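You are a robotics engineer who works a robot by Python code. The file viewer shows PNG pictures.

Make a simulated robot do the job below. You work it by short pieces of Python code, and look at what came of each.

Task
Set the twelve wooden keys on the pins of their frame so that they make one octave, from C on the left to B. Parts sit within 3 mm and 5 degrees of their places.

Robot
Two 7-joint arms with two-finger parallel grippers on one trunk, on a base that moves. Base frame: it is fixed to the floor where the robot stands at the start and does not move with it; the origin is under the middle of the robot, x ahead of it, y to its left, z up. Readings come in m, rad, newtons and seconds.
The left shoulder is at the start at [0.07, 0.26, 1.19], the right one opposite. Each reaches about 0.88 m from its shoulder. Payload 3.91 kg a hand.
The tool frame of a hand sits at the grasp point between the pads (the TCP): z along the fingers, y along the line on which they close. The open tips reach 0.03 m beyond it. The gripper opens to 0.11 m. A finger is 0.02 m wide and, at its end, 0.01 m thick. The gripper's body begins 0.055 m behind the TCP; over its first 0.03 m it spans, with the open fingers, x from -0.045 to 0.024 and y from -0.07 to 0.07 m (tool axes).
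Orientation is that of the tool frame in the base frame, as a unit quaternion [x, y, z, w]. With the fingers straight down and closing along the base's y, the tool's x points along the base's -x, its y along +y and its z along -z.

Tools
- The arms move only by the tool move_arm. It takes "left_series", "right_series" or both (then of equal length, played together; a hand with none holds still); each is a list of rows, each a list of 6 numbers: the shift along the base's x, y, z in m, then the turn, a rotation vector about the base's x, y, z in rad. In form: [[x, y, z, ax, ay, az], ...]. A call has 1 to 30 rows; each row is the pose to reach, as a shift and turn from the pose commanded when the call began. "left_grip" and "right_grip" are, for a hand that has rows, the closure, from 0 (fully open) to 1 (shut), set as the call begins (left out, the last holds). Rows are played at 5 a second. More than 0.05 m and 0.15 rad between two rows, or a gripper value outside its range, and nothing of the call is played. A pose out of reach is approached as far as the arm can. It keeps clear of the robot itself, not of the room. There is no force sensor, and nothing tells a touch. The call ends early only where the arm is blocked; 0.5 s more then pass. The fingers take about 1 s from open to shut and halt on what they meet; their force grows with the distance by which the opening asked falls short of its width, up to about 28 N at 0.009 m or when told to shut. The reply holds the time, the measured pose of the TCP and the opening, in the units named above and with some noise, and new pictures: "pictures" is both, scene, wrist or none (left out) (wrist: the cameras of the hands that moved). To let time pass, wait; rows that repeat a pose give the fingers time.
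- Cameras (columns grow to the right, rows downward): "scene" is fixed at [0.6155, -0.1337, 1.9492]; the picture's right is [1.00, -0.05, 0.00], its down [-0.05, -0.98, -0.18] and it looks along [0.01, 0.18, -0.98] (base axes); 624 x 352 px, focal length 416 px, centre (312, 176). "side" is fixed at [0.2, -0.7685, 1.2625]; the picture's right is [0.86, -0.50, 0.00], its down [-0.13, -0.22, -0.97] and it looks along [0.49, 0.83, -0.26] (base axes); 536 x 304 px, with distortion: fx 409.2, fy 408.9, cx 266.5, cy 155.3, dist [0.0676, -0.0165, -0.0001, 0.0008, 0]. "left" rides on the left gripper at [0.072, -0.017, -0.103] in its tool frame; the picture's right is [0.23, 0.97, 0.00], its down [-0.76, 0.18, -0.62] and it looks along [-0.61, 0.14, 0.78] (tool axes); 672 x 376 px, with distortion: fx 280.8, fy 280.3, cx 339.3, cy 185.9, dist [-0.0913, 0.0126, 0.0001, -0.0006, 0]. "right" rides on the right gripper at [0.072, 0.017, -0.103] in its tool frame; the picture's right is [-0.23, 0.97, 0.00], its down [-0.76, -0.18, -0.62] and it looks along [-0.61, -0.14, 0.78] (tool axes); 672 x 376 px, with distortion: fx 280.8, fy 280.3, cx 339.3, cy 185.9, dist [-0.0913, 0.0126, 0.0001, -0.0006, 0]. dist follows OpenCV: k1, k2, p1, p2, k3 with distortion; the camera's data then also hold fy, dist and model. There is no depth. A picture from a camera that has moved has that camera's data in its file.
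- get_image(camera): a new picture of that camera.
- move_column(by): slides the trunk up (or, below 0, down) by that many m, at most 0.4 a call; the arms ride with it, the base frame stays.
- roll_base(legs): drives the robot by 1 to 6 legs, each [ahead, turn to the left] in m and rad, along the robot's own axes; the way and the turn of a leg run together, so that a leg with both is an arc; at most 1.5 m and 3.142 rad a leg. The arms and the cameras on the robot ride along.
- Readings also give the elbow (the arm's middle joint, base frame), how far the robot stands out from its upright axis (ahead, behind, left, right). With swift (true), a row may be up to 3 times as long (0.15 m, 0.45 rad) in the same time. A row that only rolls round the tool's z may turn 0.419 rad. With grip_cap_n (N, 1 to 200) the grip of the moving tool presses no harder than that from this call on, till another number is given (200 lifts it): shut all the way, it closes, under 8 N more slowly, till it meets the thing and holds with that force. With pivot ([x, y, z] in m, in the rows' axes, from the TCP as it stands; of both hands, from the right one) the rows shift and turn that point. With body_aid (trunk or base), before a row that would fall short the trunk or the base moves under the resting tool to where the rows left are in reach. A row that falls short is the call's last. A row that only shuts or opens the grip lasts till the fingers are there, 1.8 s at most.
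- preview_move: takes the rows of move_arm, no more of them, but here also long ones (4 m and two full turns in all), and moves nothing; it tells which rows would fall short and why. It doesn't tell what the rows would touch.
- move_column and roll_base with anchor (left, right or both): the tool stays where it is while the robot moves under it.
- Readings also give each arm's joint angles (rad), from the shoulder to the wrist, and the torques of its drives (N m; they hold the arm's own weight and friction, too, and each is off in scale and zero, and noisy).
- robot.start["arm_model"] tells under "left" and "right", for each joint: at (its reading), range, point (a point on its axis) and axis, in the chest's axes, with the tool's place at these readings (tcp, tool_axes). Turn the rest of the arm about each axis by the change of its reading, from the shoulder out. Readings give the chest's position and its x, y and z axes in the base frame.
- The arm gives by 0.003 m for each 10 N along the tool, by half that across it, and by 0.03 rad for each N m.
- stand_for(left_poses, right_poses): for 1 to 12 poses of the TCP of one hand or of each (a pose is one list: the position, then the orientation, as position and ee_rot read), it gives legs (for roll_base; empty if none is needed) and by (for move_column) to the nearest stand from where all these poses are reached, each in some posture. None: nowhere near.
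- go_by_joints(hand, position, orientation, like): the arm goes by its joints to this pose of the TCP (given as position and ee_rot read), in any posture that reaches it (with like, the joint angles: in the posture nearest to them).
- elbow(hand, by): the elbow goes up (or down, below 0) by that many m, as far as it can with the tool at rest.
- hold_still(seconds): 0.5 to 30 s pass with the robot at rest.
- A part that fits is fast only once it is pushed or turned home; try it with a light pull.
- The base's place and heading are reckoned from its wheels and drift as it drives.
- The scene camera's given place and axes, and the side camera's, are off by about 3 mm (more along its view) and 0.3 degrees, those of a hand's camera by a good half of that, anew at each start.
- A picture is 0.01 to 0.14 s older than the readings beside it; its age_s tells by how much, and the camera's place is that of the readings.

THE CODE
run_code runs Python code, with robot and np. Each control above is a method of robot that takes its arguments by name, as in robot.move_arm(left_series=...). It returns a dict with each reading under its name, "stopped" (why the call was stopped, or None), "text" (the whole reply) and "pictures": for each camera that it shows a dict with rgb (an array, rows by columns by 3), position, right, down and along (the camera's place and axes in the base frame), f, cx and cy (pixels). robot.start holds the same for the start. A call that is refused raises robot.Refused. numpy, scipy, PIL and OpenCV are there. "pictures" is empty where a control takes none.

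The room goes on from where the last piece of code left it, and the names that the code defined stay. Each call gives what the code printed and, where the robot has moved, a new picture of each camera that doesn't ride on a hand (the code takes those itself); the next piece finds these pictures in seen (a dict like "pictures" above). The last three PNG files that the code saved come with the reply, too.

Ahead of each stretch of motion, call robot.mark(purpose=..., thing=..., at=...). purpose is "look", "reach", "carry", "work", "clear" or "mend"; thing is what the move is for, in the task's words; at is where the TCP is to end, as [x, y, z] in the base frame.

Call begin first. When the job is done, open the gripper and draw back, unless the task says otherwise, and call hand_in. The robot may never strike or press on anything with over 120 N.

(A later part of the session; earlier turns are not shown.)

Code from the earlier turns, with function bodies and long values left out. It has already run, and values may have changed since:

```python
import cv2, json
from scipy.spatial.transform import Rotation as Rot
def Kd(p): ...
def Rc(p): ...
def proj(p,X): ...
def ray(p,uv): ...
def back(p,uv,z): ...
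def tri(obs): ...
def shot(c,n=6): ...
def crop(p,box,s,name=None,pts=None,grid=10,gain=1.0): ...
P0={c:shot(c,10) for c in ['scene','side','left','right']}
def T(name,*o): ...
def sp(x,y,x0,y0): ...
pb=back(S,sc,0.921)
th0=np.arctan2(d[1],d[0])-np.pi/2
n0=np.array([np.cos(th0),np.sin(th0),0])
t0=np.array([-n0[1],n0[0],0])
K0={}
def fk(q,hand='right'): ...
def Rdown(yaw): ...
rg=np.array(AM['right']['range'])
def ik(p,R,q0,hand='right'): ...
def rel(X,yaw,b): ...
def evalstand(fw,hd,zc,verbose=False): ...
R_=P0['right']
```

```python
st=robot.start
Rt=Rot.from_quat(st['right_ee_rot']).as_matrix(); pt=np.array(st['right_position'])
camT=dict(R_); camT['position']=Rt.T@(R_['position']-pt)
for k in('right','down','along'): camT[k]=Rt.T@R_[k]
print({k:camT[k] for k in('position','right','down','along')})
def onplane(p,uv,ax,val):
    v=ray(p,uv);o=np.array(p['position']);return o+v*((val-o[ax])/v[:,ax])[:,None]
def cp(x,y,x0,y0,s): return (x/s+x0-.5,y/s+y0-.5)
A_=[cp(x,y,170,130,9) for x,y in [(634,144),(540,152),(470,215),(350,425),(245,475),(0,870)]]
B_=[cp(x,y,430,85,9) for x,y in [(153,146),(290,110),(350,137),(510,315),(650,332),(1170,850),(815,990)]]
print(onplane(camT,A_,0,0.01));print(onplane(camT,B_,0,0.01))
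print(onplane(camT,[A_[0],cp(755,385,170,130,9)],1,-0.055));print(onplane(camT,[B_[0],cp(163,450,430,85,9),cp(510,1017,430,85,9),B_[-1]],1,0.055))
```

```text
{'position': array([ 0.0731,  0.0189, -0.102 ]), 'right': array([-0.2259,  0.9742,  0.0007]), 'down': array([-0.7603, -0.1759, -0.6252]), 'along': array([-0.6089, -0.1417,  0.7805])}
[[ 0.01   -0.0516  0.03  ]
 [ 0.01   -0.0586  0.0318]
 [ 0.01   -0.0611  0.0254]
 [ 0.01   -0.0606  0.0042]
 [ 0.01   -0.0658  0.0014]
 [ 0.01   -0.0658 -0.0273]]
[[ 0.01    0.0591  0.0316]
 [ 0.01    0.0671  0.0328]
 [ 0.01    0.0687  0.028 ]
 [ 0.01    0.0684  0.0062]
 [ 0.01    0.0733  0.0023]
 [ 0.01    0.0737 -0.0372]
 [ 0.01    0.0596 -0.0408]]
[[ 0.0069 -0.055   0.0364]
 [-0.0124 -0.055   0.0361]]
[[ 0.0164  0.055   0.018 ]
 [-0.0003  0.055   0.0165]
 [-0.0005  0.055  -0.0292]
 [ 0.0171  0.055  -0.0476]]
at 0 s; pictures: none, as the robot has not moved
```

```python
for i in range(6):
    r=robot.get_image(camera='right'); p=r['pictures']['right']
    if i==0: print(r.keys()); print(r['text'])
    print(r.get('right_position'),r.get('right_ee_rot'),p['position'],p['along'],p['right'])
r=robot.preview_move(right_series=[[0.2,0,-0.05,0,0,0],[0.2,0,-0.05,0,0,-1.4],[0.2,0,-0.1,0,0,-2.8]])
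print(r)
```

```text
dict_keys(['stopped', 'text', 'taken', 'pictures'])
taken
None None [ 0.2789 -0.1421  1.2425] [ 0.6071 -0.1414 -0.782 ] [0.2278 0.9737 0.0008]
None None [ 0.2789 -0.1421  1.2425] [ 0.6071 -0.1414 -0.782 ] [0.2278 0.9737 0.0008]
None None [ 0.2789 -0.1421  1.2425] [ 0.6071 -0.1414 -0.782 ] [0.2278 0.9737 0.0008]
None None [ 0.2789 -0.1421  1.2425] [ 0.6071 -0.1414 -0.782 ] [0.2278 0.9737 0.0008]
None None [ 0.2789 -0.1421  1.2425] [ 0.6071 -0.1414 -0.782 ] [0.2278 0.9737 0.0008]
None None [ 0.2789 -0.1421  1.2425] [ 0.6071 -0.1414 -0.782 ] [0.2278 0.9737 0.0008]
{'stopped': None, 'text': 'right hand would fall short: row 1, 2 (row 1: joint 3, 7 at its end (1 is at the shoulder); short by 0.085 m and 0.0 rad; another posture of the arm reaches the last pose; with body_aid the robot looks for a place from which the rows are in reach)', 'right hand would fall short': 'row 1, 2 (row 1: joint 3, 7 at its end (1 is at the shoulder); short by 0.085 m and 0.0 rad; another posture of the arm reaches the last pose; with body_aid the robot looks for a place from which the rows are in reach)', 'pictures': {}}
at 0 s; pictures: scene, side
```

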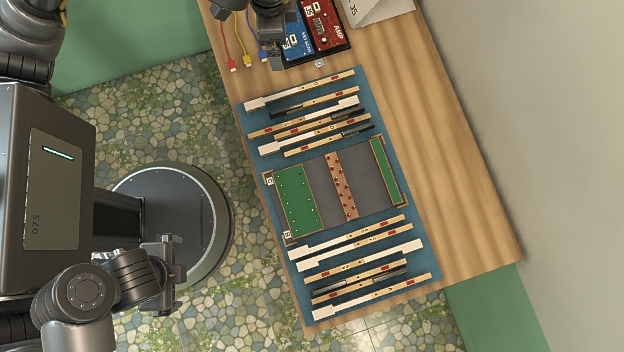

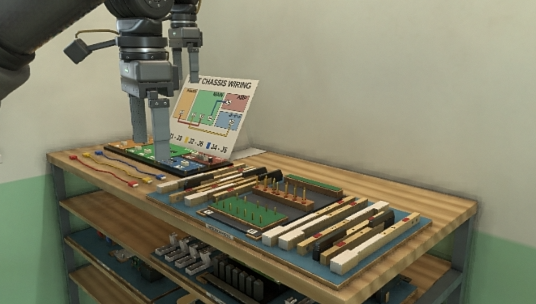

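```python
LOG=[]
def keep(r):
    p=robot.get_image(camera='right')['pictures']['right']
    LOG.append(dict(pos=np.array(r['right_position']),quat=np.array(r['right_ee_rot']),q=np.array(r['right_joint angles']),tq=np.array(r['right_joint torques']),w=r['right_grip_width'],cpos=np.array(p['position']),cR=Rc(p),t=r['clock']))
keep(robot.start)
robot.mark(purpose='reach',thing='wooden keys',at=[0.465,0.005,1.14])
r=robot.roll_base(legs=[[0.08,0.4]])
print(r['text']); keep(r)
print(LOG[-1])
```

```text
clock: 2.2
left_position: [0.4869, 0.4987, 1.2016]
left_ee_rot: [-0.203, 0.979, 0.0, 0.0]
left_grip_width: 0.1099
left_joint angles: [2.388, 0.358, -2.26, 1.339, -1.461, 0.803, 2.325]
left_joint torques: [13.81, -1.31, 6.3, -1.2, 0.05, 0.08, 0.12]
left_elbow: [0.2348, 0.4849, 1.4404]
right_position: [0.4644, 0.0047, 1.1396]
right_ee_rot: [-0.201, 0.98, 0.001, 0.0]
right_grip_width: 0.1101
right_joint angles: [2.189, 0.487, -1.447, 2.358, -1.438, 0.672, -2.759]
right_joint torques: [14.02, -1.34, 4.85, -4.09, -0.14, 0.09, 0.0]
right_elbow: [0.5616, -0.2201, 1.3957]
trunk travel left (down, up): [-0.7, 0.24]
robot x, y, heading: [0.0776, 0.0164, 0.406]
stands out: [0.62, 0.284, 0.453, 0.477]
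chest position: [0.0782, 0.0156, 1.1901]
chest axes: [[0.9186, 0.3952, 0.0002], [-0.3952, 0.9186, 0.0004], [0.0, -0.0004, 1.0]]
{'pos': array([0.4644, 0.0047, 1.1396]), 'quat': array([-0.201,  0.98 ,  0.001,  0.   ]), 'q': array([ 2.189,  0.487, -1.447,  2.358, -1.438,  0.672, -2.759]), 'tq': array([14.02, -1.34,  4.85, -4.09, -0.14,  0.09,  0.  ]), 'w': 0.1101, 'cpos': array([ 0.3911, -0.0069,  1.2426]), 'cR': array([[-0.1752,  0.9845,  0.0011],
       [ 0.769 ,  0.1361,  0.6246],
       [ 0.6148,  0.1103, -0.781 ]]), 't': 2.2}
at 2 s; pictures: scene, side
```

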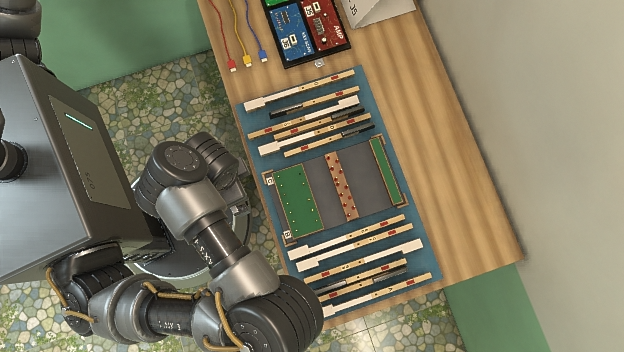

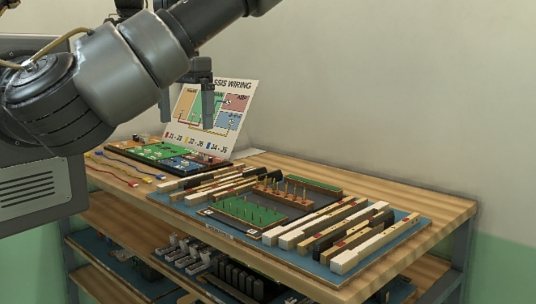

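```python
from scipy.spatial.transform import Slerp
from scipy.interpolate import PchipInterpolator
def UV(u,v,z): return u*n0+v*t0+np.array([0,0,z])
def Rtool(yaw,pitch=0.,roll=0.):
    # pitch>0: the tool's +x side rises
    return Rdown(yaw)@Rot.from_rotvec([roll,pitch,0]).as_matrix()
CMD=dict(p=LOG[-1]['pos'].copy(),yaw=np.pi+0.406,pitch=0.,roll=0.)
def rows_for(wps,vmax=0.04,wmax=0.142,ease=True,nmin=1):
    s0=np.r_[CMD['p'],CMD['yaw'],CMD['pitch'],CMD['roll']]
    W=[s0]+[np.r_[w,np.zeros(6-len(w))] for w in wps]; W=np.array(W)
    d=np.diff(W,axis=0); seg=np.maximum(np.maximum(np.linalg.norm(d[:,:3],axis=1)/vmax,np.linalg.norm(d[:,3:],axis=1)/wmax),1e-3)
    t=np.r_[0,np.cumsum(seg)]
    f=PchipInterpolator(t,W) if len(W)>2 else (lambda x: W[0]+np.outer(x/t[-1],W[1]-W[0]))
    tt=np.linspace(0,t[-1],800); Q=f(tt); dq=np.diff(Q,axis=0)
    c=np.r_[0,np.cumsum(np.maximum(np.linalg.norm(dq[:,:3],axis=1)/vmax,np.linalg.norm(dq[:,3:],axis=1)/wmax)+1e-9)]
    tot=c[-1]
    n=max(int(np.ceil(tot+(1 if ease and tot>1.5 else 0))),nmin)
    w=np.ones(n)
    if ease and n>2: w[0]=w[-1]=0.5
    s=np.cumsum(w)/w.sum()*tot
    Q=f(np.interp(s,c,tt)); Q[-1]=W[-1]
    R0=Rtool(*s0[3:]); rows=[]
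    for q in Q: rows.append([float(x) for x in np.r_[q[:3]-s0[:3],Rot.from_matrix(Rtool(*q[3:])@R0.T).as_rotvec()]])
    return rows,Q
def go(wps,grip=None,hold=0,check=True,dry=False,cap=None,**kw):
    rows,Q=rows_for(wps,**kw); rows=rows+[rows[-1]]*hold
    if check or dry:
        pv=robot.preview_move(right_series=rows)
        if dry or 'short' in pv['text'].replace('no row would fall short','').replace('none would fall short',''):
            print(len(rows),'rows;',pv['text']); return None
    a=dict(right_series=rows)
    if grip is not None: a['right_grip']=float(grip)
    if cap is not None: a['grip_cap_n']=cap
    r=robot.move_arm(**a)
    q=Q[-1]; CMD.update(p=q[:3].copy(),yaw=q[3],pitch=q[4],roll=q[5])
    keep(r); LOG[-1]['cmd']=q.copy()
    print('rows',len(rows),'t',r['clock'],'stopped',r['stopped'],'pos',LOG[-1]['pos'],'cmd',q,'w',r['right_grip_width'],'q',LOG[-1]['q'],'chest',r['chest position'][2])
    if r['stopped']: print(r['text'])
    return r
W1=np.r_[UV(0.60,-0.15,1.06),th0+np.pi/2+0.1]
W2=np.r_[UV(0.64,-0.28,1.03),th0]
W3=np.r_[UV(0.642,-0.443,0.99),th0]
go([W1],dry=True); go([W1,W2],dry=True)
```

```text
13 rows; every row is in reach
25 rows; right hand would fall short: row 24 (row 24: joint 3, 7 at its end (1 is at the shoulder); short by 0.01 m and 3.63 rad; another posture of the arm reaches the last pose; with body_aid the robot looks for a place from which the rows are in reach)
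at 2 s; pictures: scene, side
```

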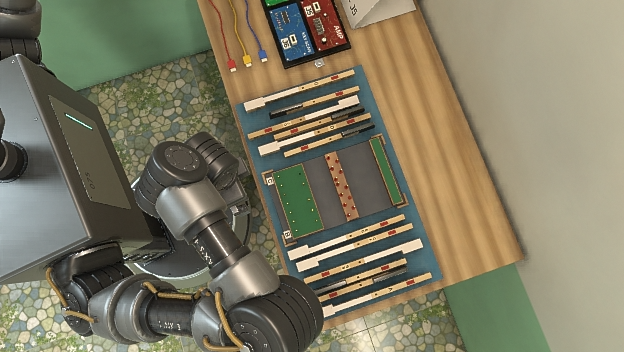

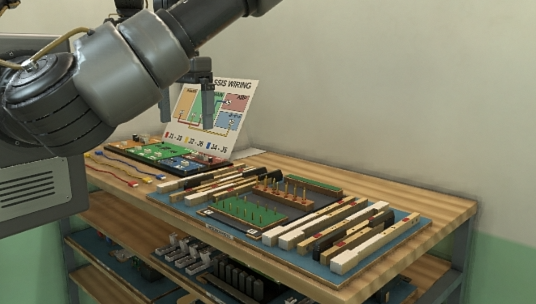

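```python
_rf=rows_for
def rows_for2(wps,**kw):
    rows,Q=_rf(wps,**kw); prev=np.zeros(3)
    for r in rows:
        v=np.array(r[3:]); a=np.linalg.norm(v)
        if a>1:
            v2=v*(a-2*np.pi)/a
            if np.linalg.norm(v2-prev)<np.linalg.norm(v-prev): v=v2
        r[3:]=[float(x) for x in v]; prev=v
    return rows,Q
rows_for=rows_for2
go([W1,W2],dry=True)
robot.mark(purpose='reach',thing='key A',at=UV(0.642,-0.443,0.93).tolist())
r=go([W1])
V={}
V['w1']=shot('right',8)
print(LOG[-1]); print(V['w1']['spread'])
crop(V['w1'],(0,0,672,376),2,'a.png',pts=proj(V['w1'],pb),grid=50)
```

```text
25 rows; every row is in reach
rows 13 t 5.3 stopped None pos [0.6186 0.0211 1.061 ] cmd [0.6182 0.0194 1.06   1.9472 0.     0.    ] w 0.1101 q [ 2.196  0.463 -2.068  1.915 -1.203  0.452 -1.717] chest 1.1905
{'pos': array([0.6186, 0.0211, 1.061 ]), 'quat': array([0.562, 0.827, 0.001, 0.002]), 'q': array([ 2.196,  0.463, -2.068,  1.915, -1.203,  0.452, -1.717]), 'tq': array([17.47, -1.72,  5.51, -2.97, -0.13,  0.06, -0.02]), 'w': 0.1101, 'cpos': array([0.608 , 0.0957, 1.1637]), 'cR': array([[ 0.989 ,  0.1479,  0.0024],
       [ 0.1141, -0.7729,  0.6242],
       [ 0.0942, -0.617 , -0.7813]]), 't': 5.3, 'cmd': array([0.6182, 0.0194, 1.06  , 1.9472, 0.    , 0.    ])}
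[0. 0. 0.]
at 5 s; pictures: scene, side, a.png
```

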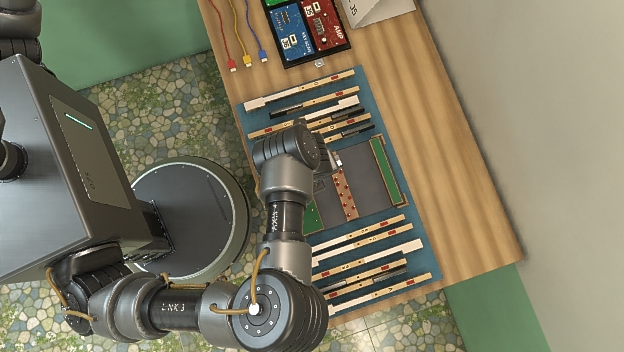

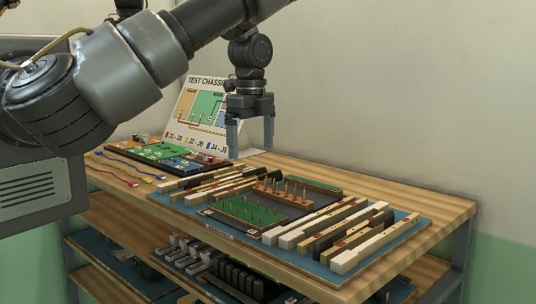

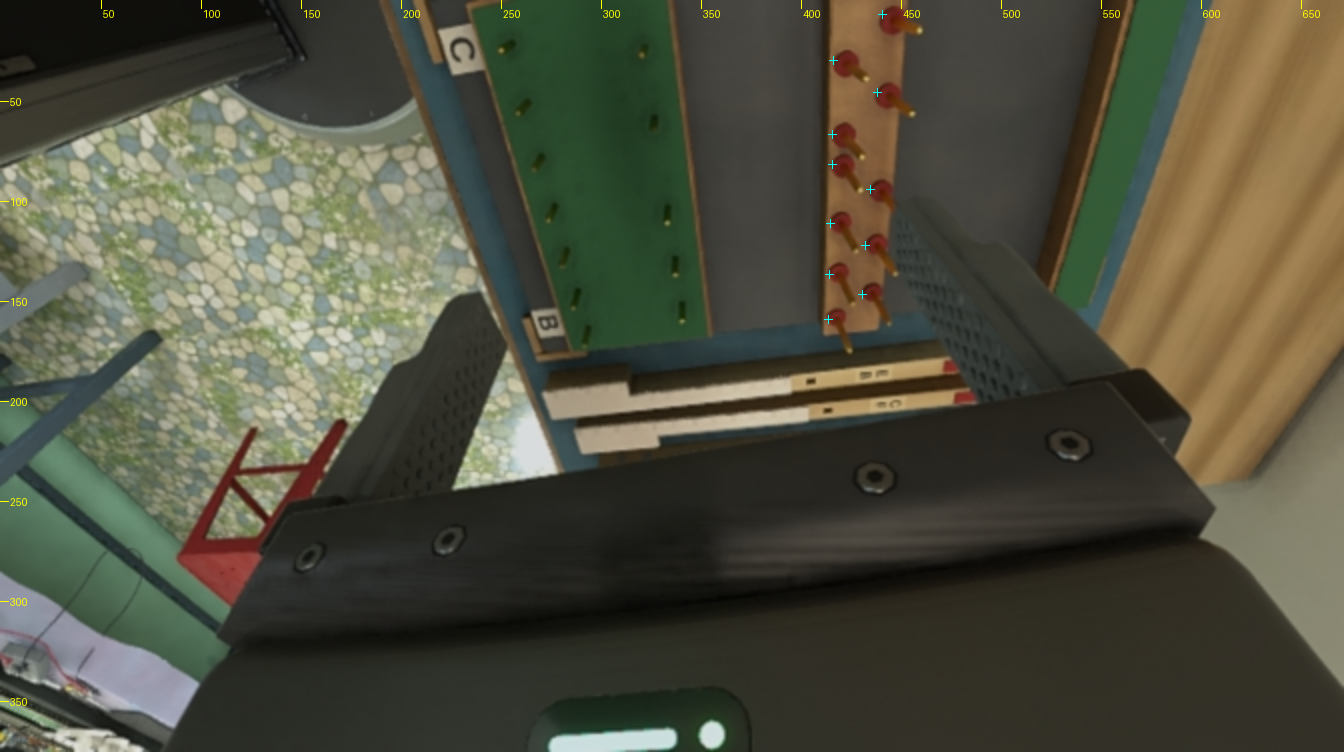

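```python
r=go([W2],grip=0.84)
V['w2']=shot('right',8)
print(LOG[-1])
crop(V['w2'],(0,0,672,376),2,'a.png',pts=proj(V['w2'],pb),grid=50)
crop(V['w1'],(230,0,470,200),7,'b.png',gain=1.4)
```

```text
rows 13 t 8.3 stopped None pos [ 0.6934 -0.0932  1.0309] cmd [ 0.6921 -0.0947  1.03    0.2764  0.      0.    ] w 0.0181 q [ 2.145  0.714 -2.155  1.787 -1.295  0.375 -0.44 ] chest 1.1907
{'pos': array([ 0.6934, -0.0932,  1.0309]), 'quat': array([ 0.991,  0.137, -0.001, -0.001]), 'q': array([ 2.145,  0.714, -2.155,  1.787, -1.295,  0.375, -0.44 ]), 'tq': array([17.76, -5.25,  5.77, -2.51, -0.16, -0.02, -0.02]), 'w': 0.0181, 'cpos': array([ 0.768 , -0.088 ,  1.1339]), 'cR': array([[ 0.0449, -0.999 , -0.0016],
       [-0.7802, -0.036 ,  0.6245],
       [-0.624 , -0.0268, -0.781 ]]), 't': 8.3, 'cmd': array([ 0.6921, -0.0947,  1.03  ,  0.2764,  0.    ,  0.    ])}
at 8 s; pictures: scene, side, a.png, b.png
```

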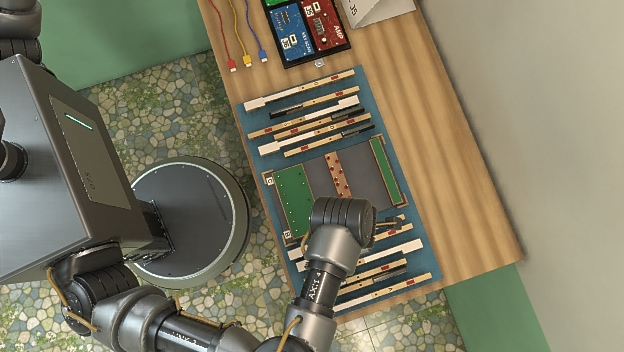

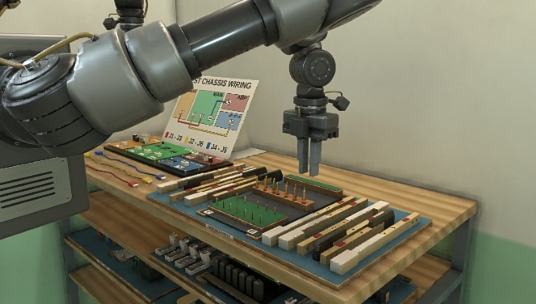

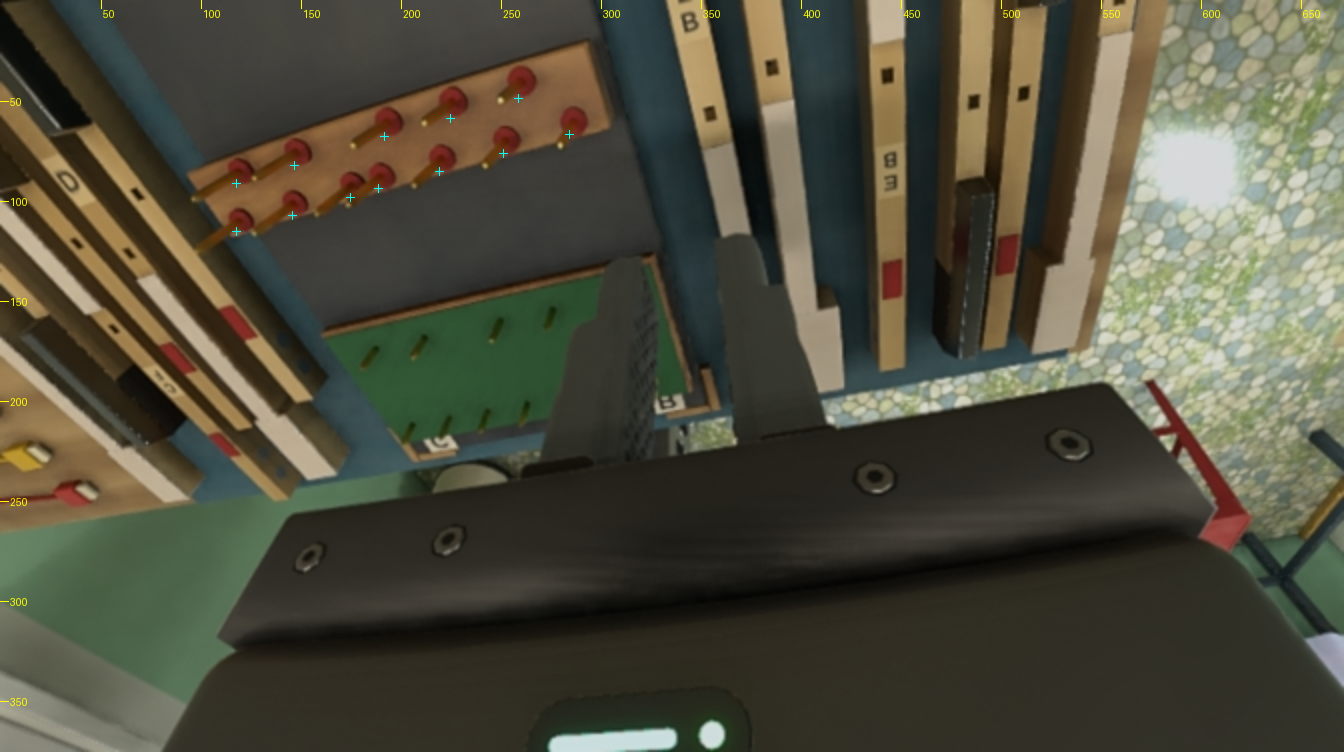

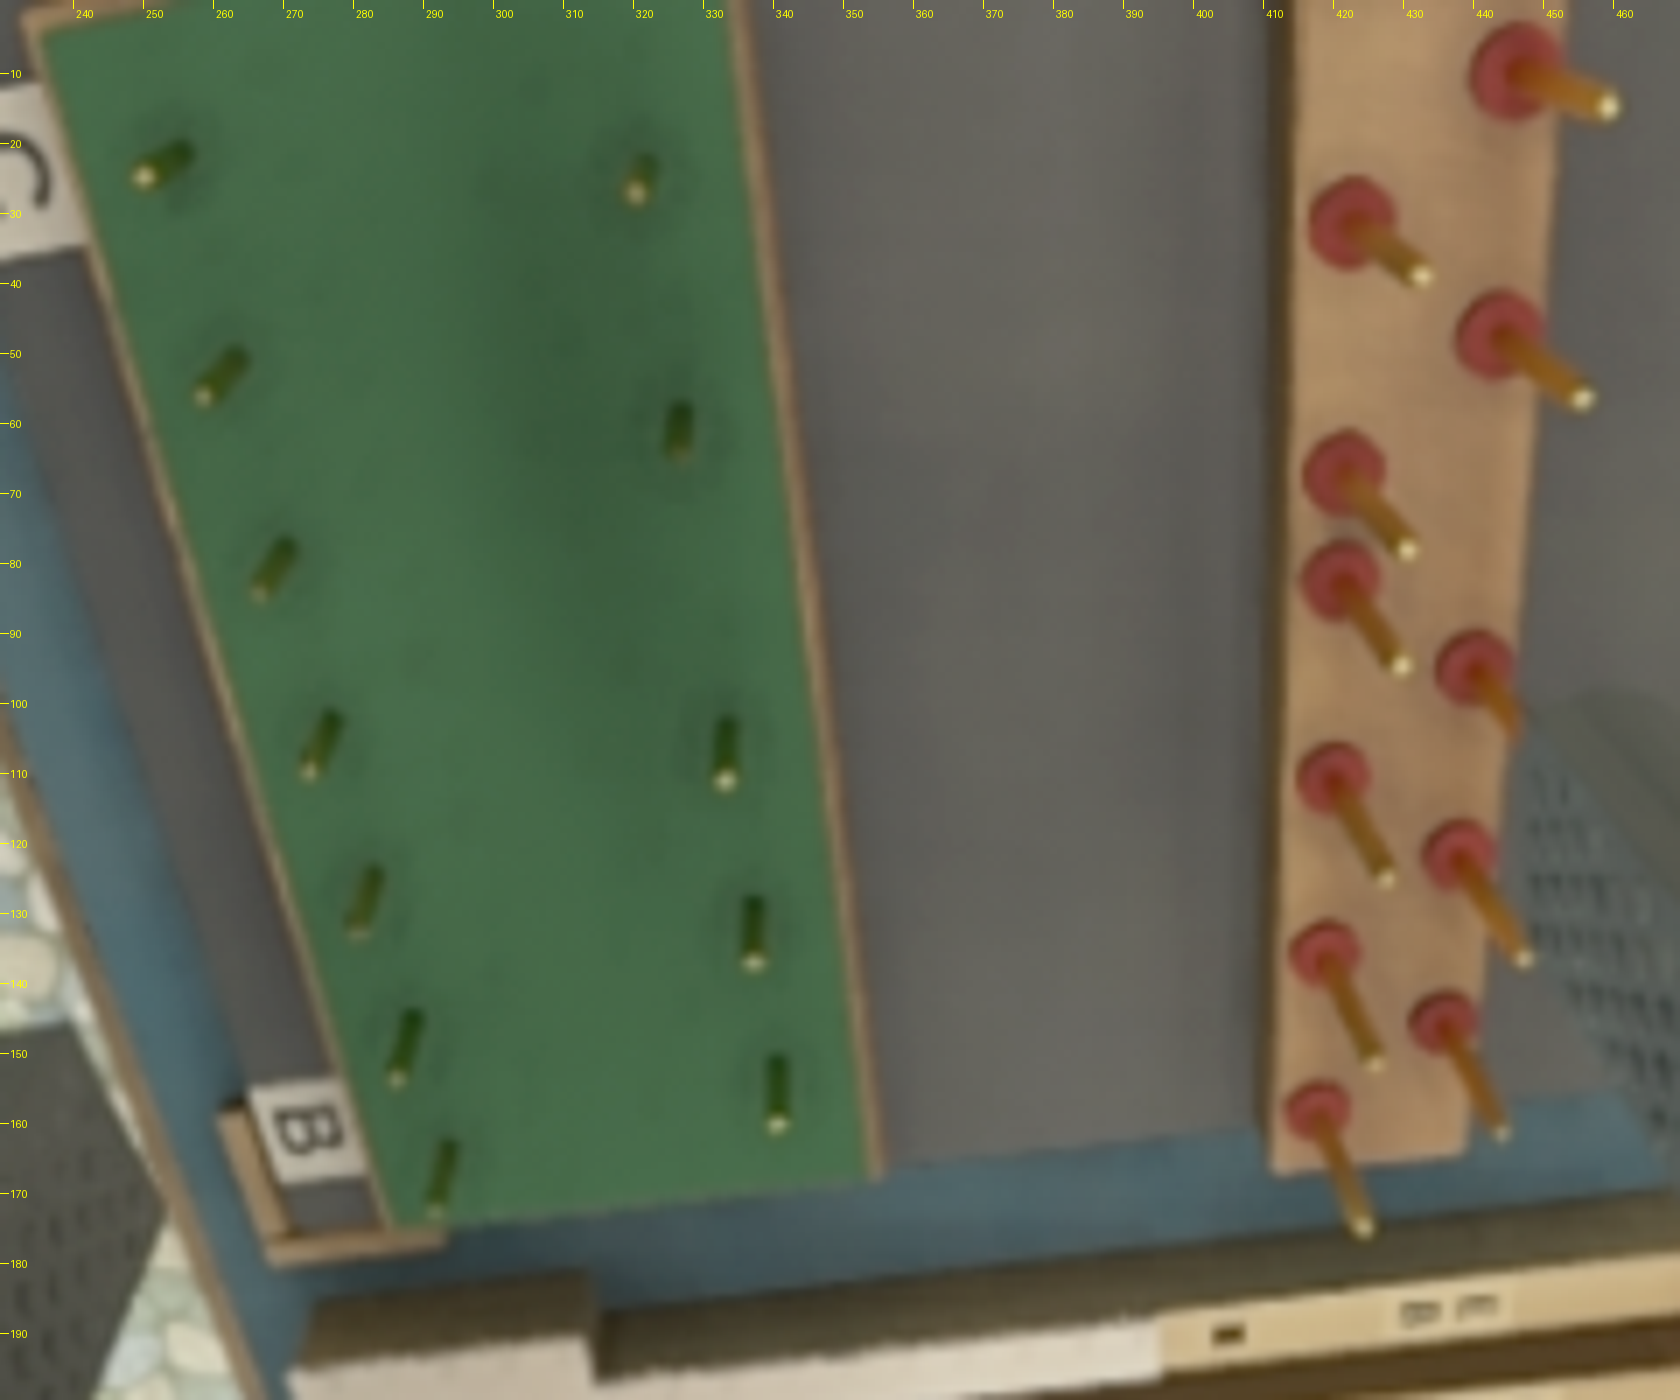

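```python
W3=np.r_[UV(0.647,-0.443,0.985),th0]
r=go([W3])
V['w3']=shot('right',8)
print(LOG[-1])
crop(V['w3'],(0,0,672,376),2,'a.png',grid=50)
crop(V['w2'],(85,10,325,140),8,'b.png',gain=1.4)
crop(V['w2'],(150,110,390,240),8,'c.png',gain=1.7)
```

```text
rows 6 t 10.0 stopped None pos [ 0.7445 -0.2488  0.9851] cmd [ 0.7433 -0.2496  0.985   0.2764  0.      0.    ] w 0.0181 q [ 2.162  0.953 -2.368  1.581 -1.272  0.328 -0.899] chest 1.1904
{'pos': array([ 0.7445, -0.2488,  0.9851]), 'quat': array([ 0.99 ,  0.14 , -0.001, -0.001]), 'q': array([ 2.162,  0.953, -2.368,  1.581, -1.272,  0.328, -0.899]), 'tq': array([16.32, -8.62,  5.86, -2.14, -0.16, -0.02,  0.01]), 'w': 0.0181, 'cpos': array([ 0.82  , -0.2427,  1.0886]), 'cR': array([[ 0.0486, -0.9988, -0.0034],
       [-0.7792, -0.04  ,  0.6255],
       [-0.6249, -0.0277, -0.7802]]), 't': 10.0, 'cmd': array([ 0.7433, -0.2496,  0.985 ,  0.2764,  0.    ,  0.    ])}
at 10 s; pictures: scene, side, a.png, b.png, c.png
```

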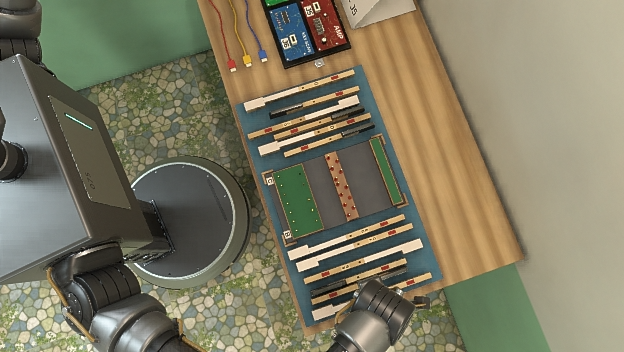

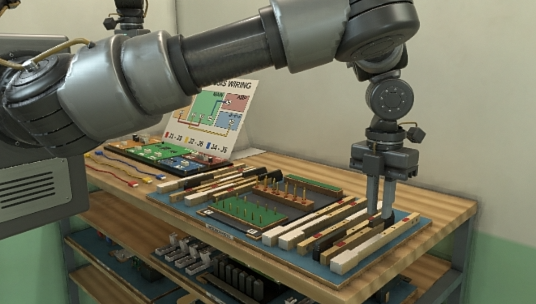

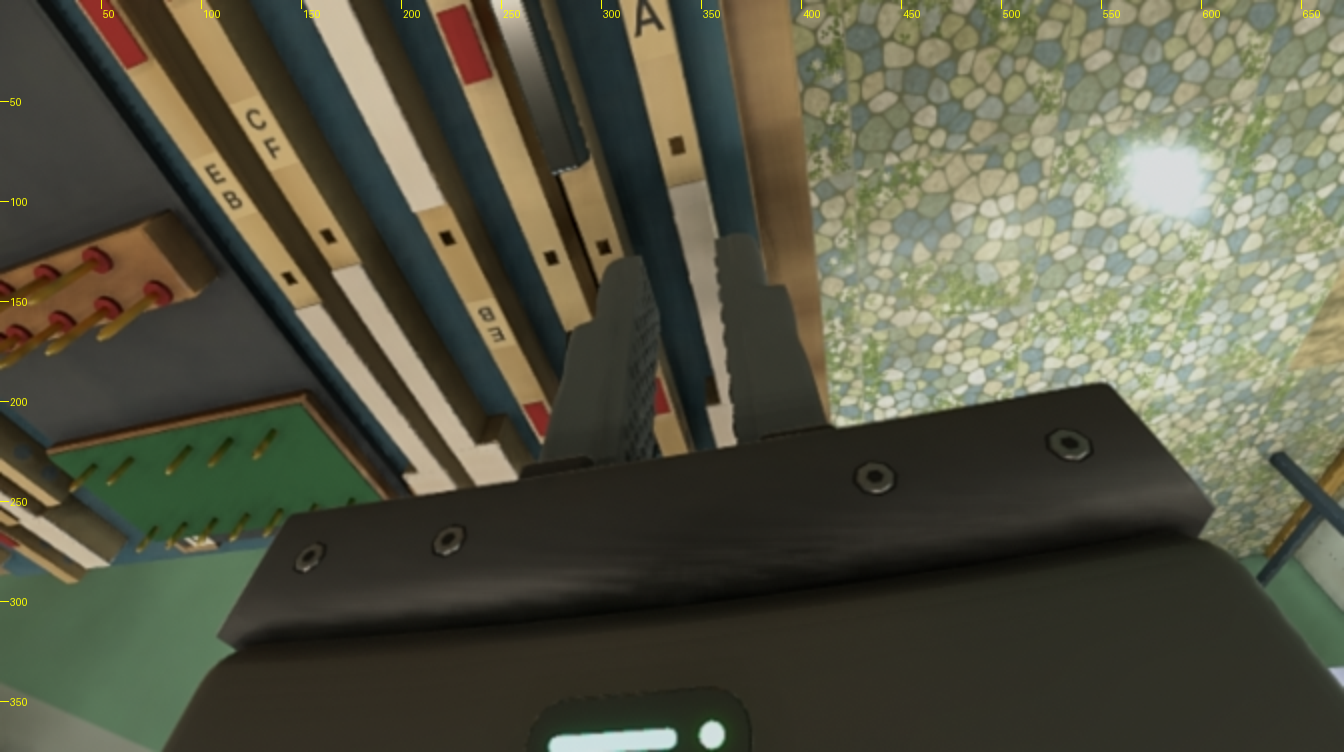

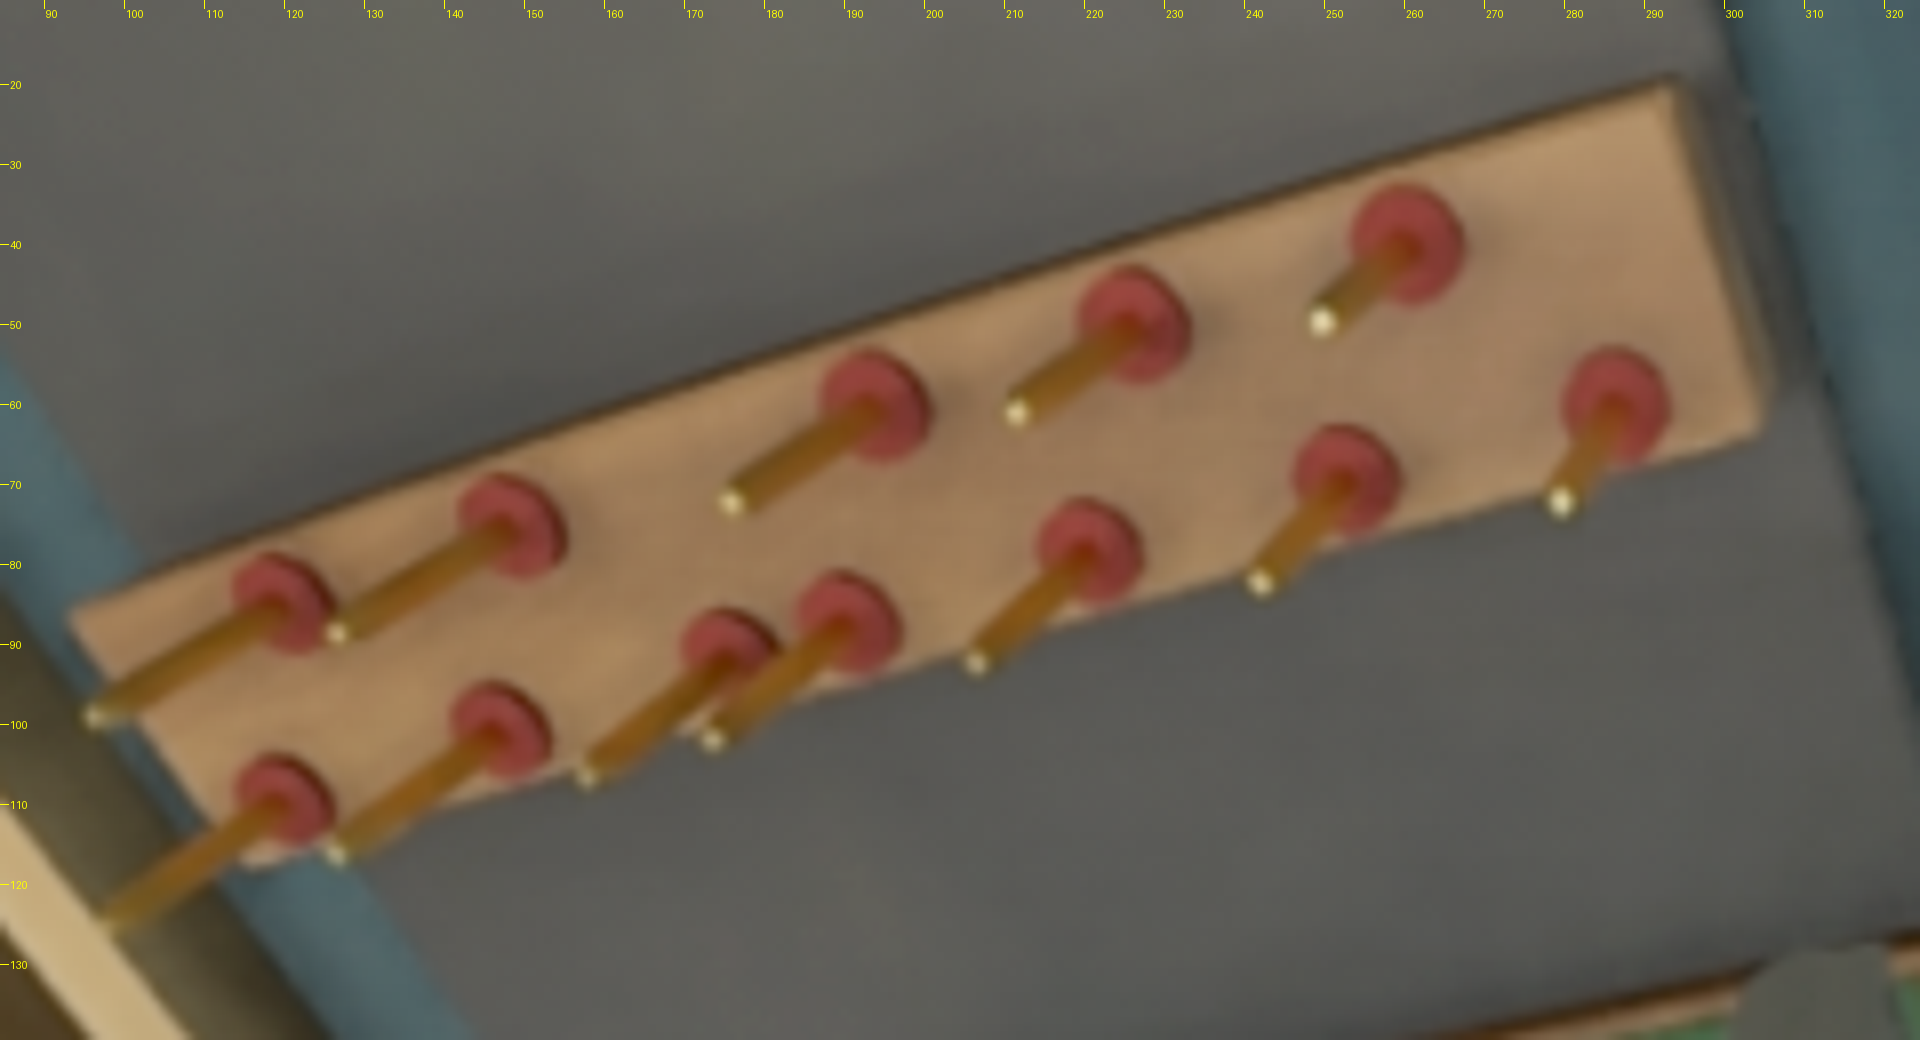

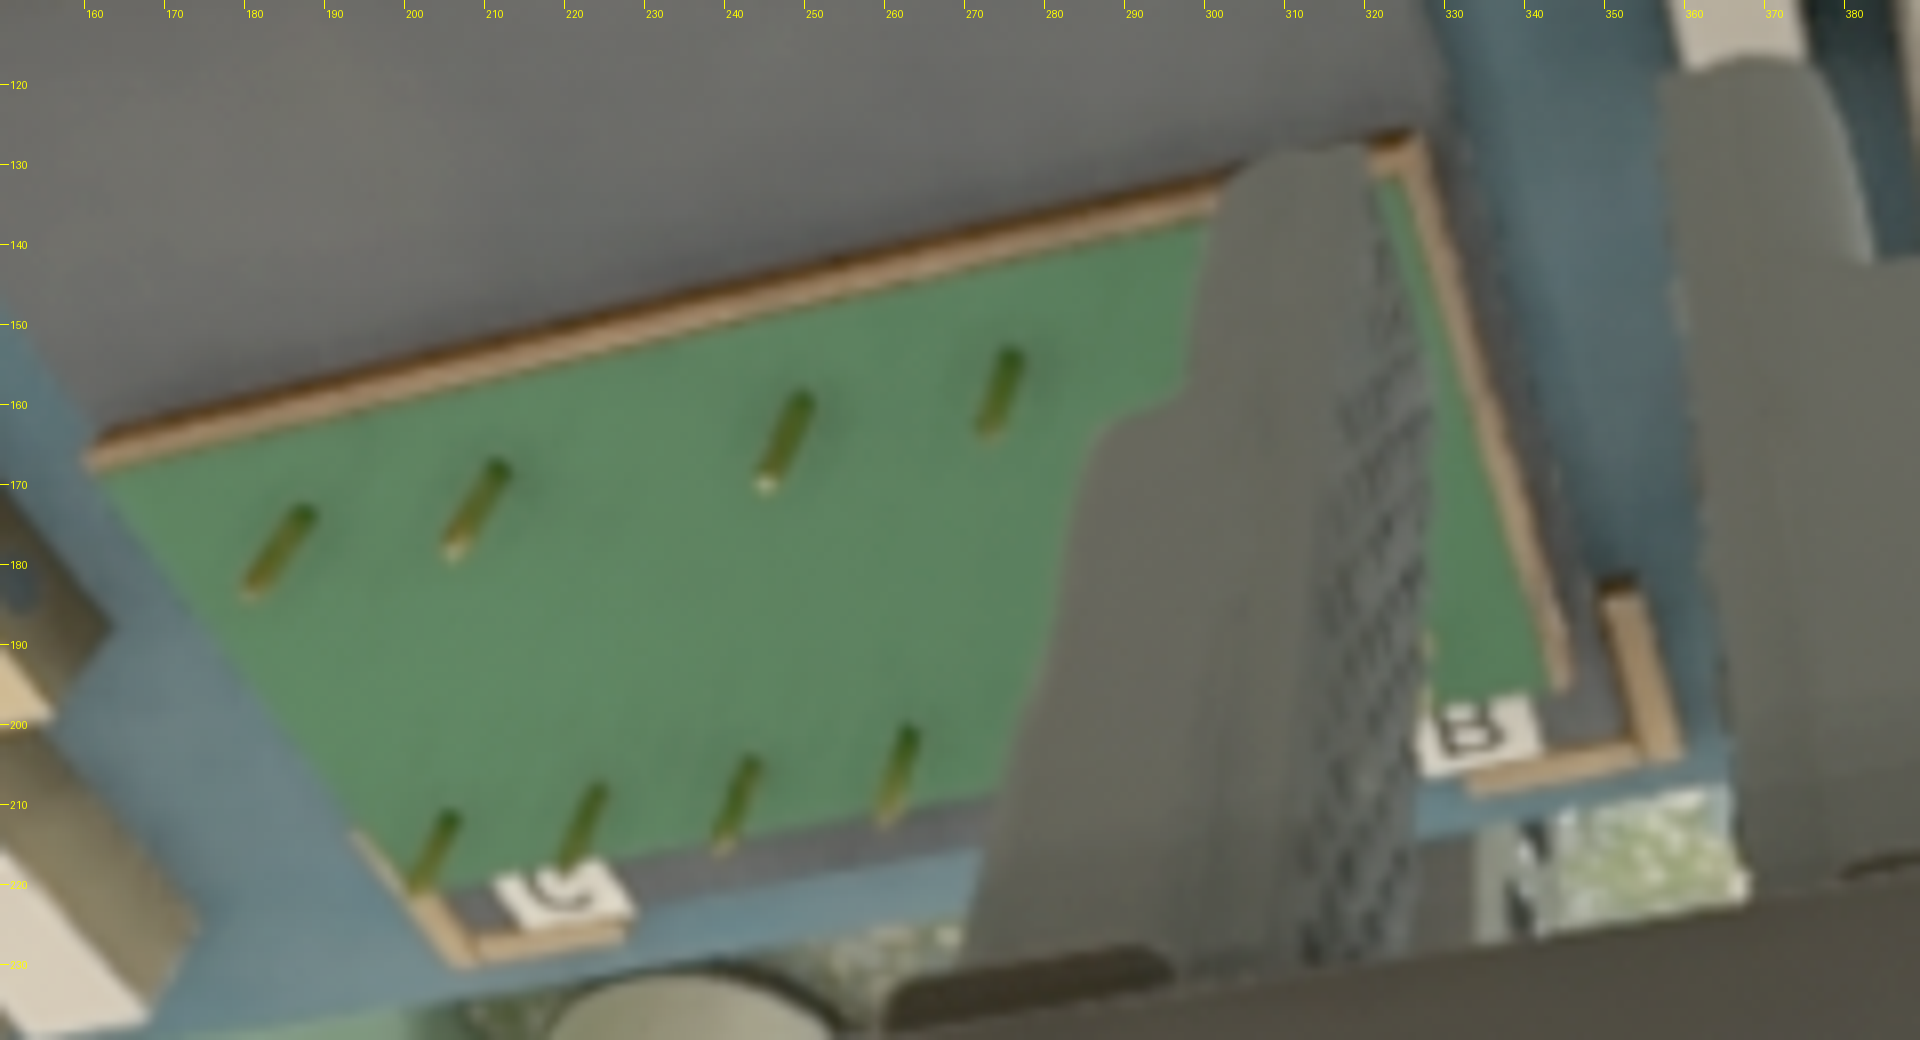

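```python
crop(V['w3'],(0,95,200,290),8,'a.png',gain=1.5)
crop(V['w3'],(230,0,410,180),9,'b.png',gain=1.3)
def blob(p,uv,r=7,dark=True):
    g=p['rgb'].astype(float)[...,0]; u,v=uv
    for it in range(3):
        x0,y0=int(round(u)),int(round(v)); ys,xs=np.mgrid[max(y0-r,0):y0+r+1,max(x0-r,0):x0+r+1]
        a=g[ys,xs]; m=(xs-u)**2+(ys-v)**2<=r*r
        lo=np.percentile(a[m],4); hi=np.percentile(a[m],75)
        w=np.clip((hi-a)/(hi-lo)*2-0.5,0,1)*m
        n,lab=cv2.connectedComponents((w>0).astype(np.uint8))
        d=np.where(w>0.5,(xs-u)**2+(ys-v)**2,1e9); l=lab.flat[d.argmin()]; w=w*(lab==l)
        u,v=(w*xs).sum()/w.sum(),(w*ys).sum()/w.sum()
    return np.array([u,v])
HO={'w1':{'EB1':(405,190),'CF1':(413.5,204.5)},
'w2':{'EB1':(354.5,56),'CF1':(385.5,33),'EB2':(443.5,37),'b4':(486.5,50),'b5':(511.5,46),'b1':(68.5,96.5),'D':(64.5,126.5),'b2':(38,121),'CF2':(56.5,164)},
'w3':{'EB1':(144.5,138.5),'CF1':(163.5,118),'EB2':(223.5,118.5),'b4':(275.5,128.5),'b5':(301.5,123),'A':(338.5,72.5)}}
for w in HO:
    for k in HO[w]:
        HO[w][k]=blob(V[w],HO[w][k],r=4 if (w=='w1' or k in('b1','D','b2','CF2')) else 7); print(w,k,HO[w][k])
```

```text
w1 EB1 [405.0915 190.1869]
w1 CF1 [413.435  204.8158]
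w2 EB1 [354.6576  56.4048]
w2 CF1 [385.4341  33.3424]
w2 EB2 [443.357   37.4144]
w2 b4 [486.452   50.5275]
w2 b5 [511.3736  46.252 ]
w2 b1 [68.2844 96.6339]
w2 D [ 64.1856 126.2373]
w2 b2 [ 38.015  121.2697]
w2 CF2 [ 56.5764 164.0277]
w3 EB1 [144.2507 138.7048]
w3 CF1 [163.6528 117.666 ]
w3 EB2 [223.178  118.6791]
w3 b4 [275.2441 128.5523]
w3 b5 [301.5225 123.2731]
w3 A [338.1464  72.4561]
at 10 s; pictures: a.png, b.png
```

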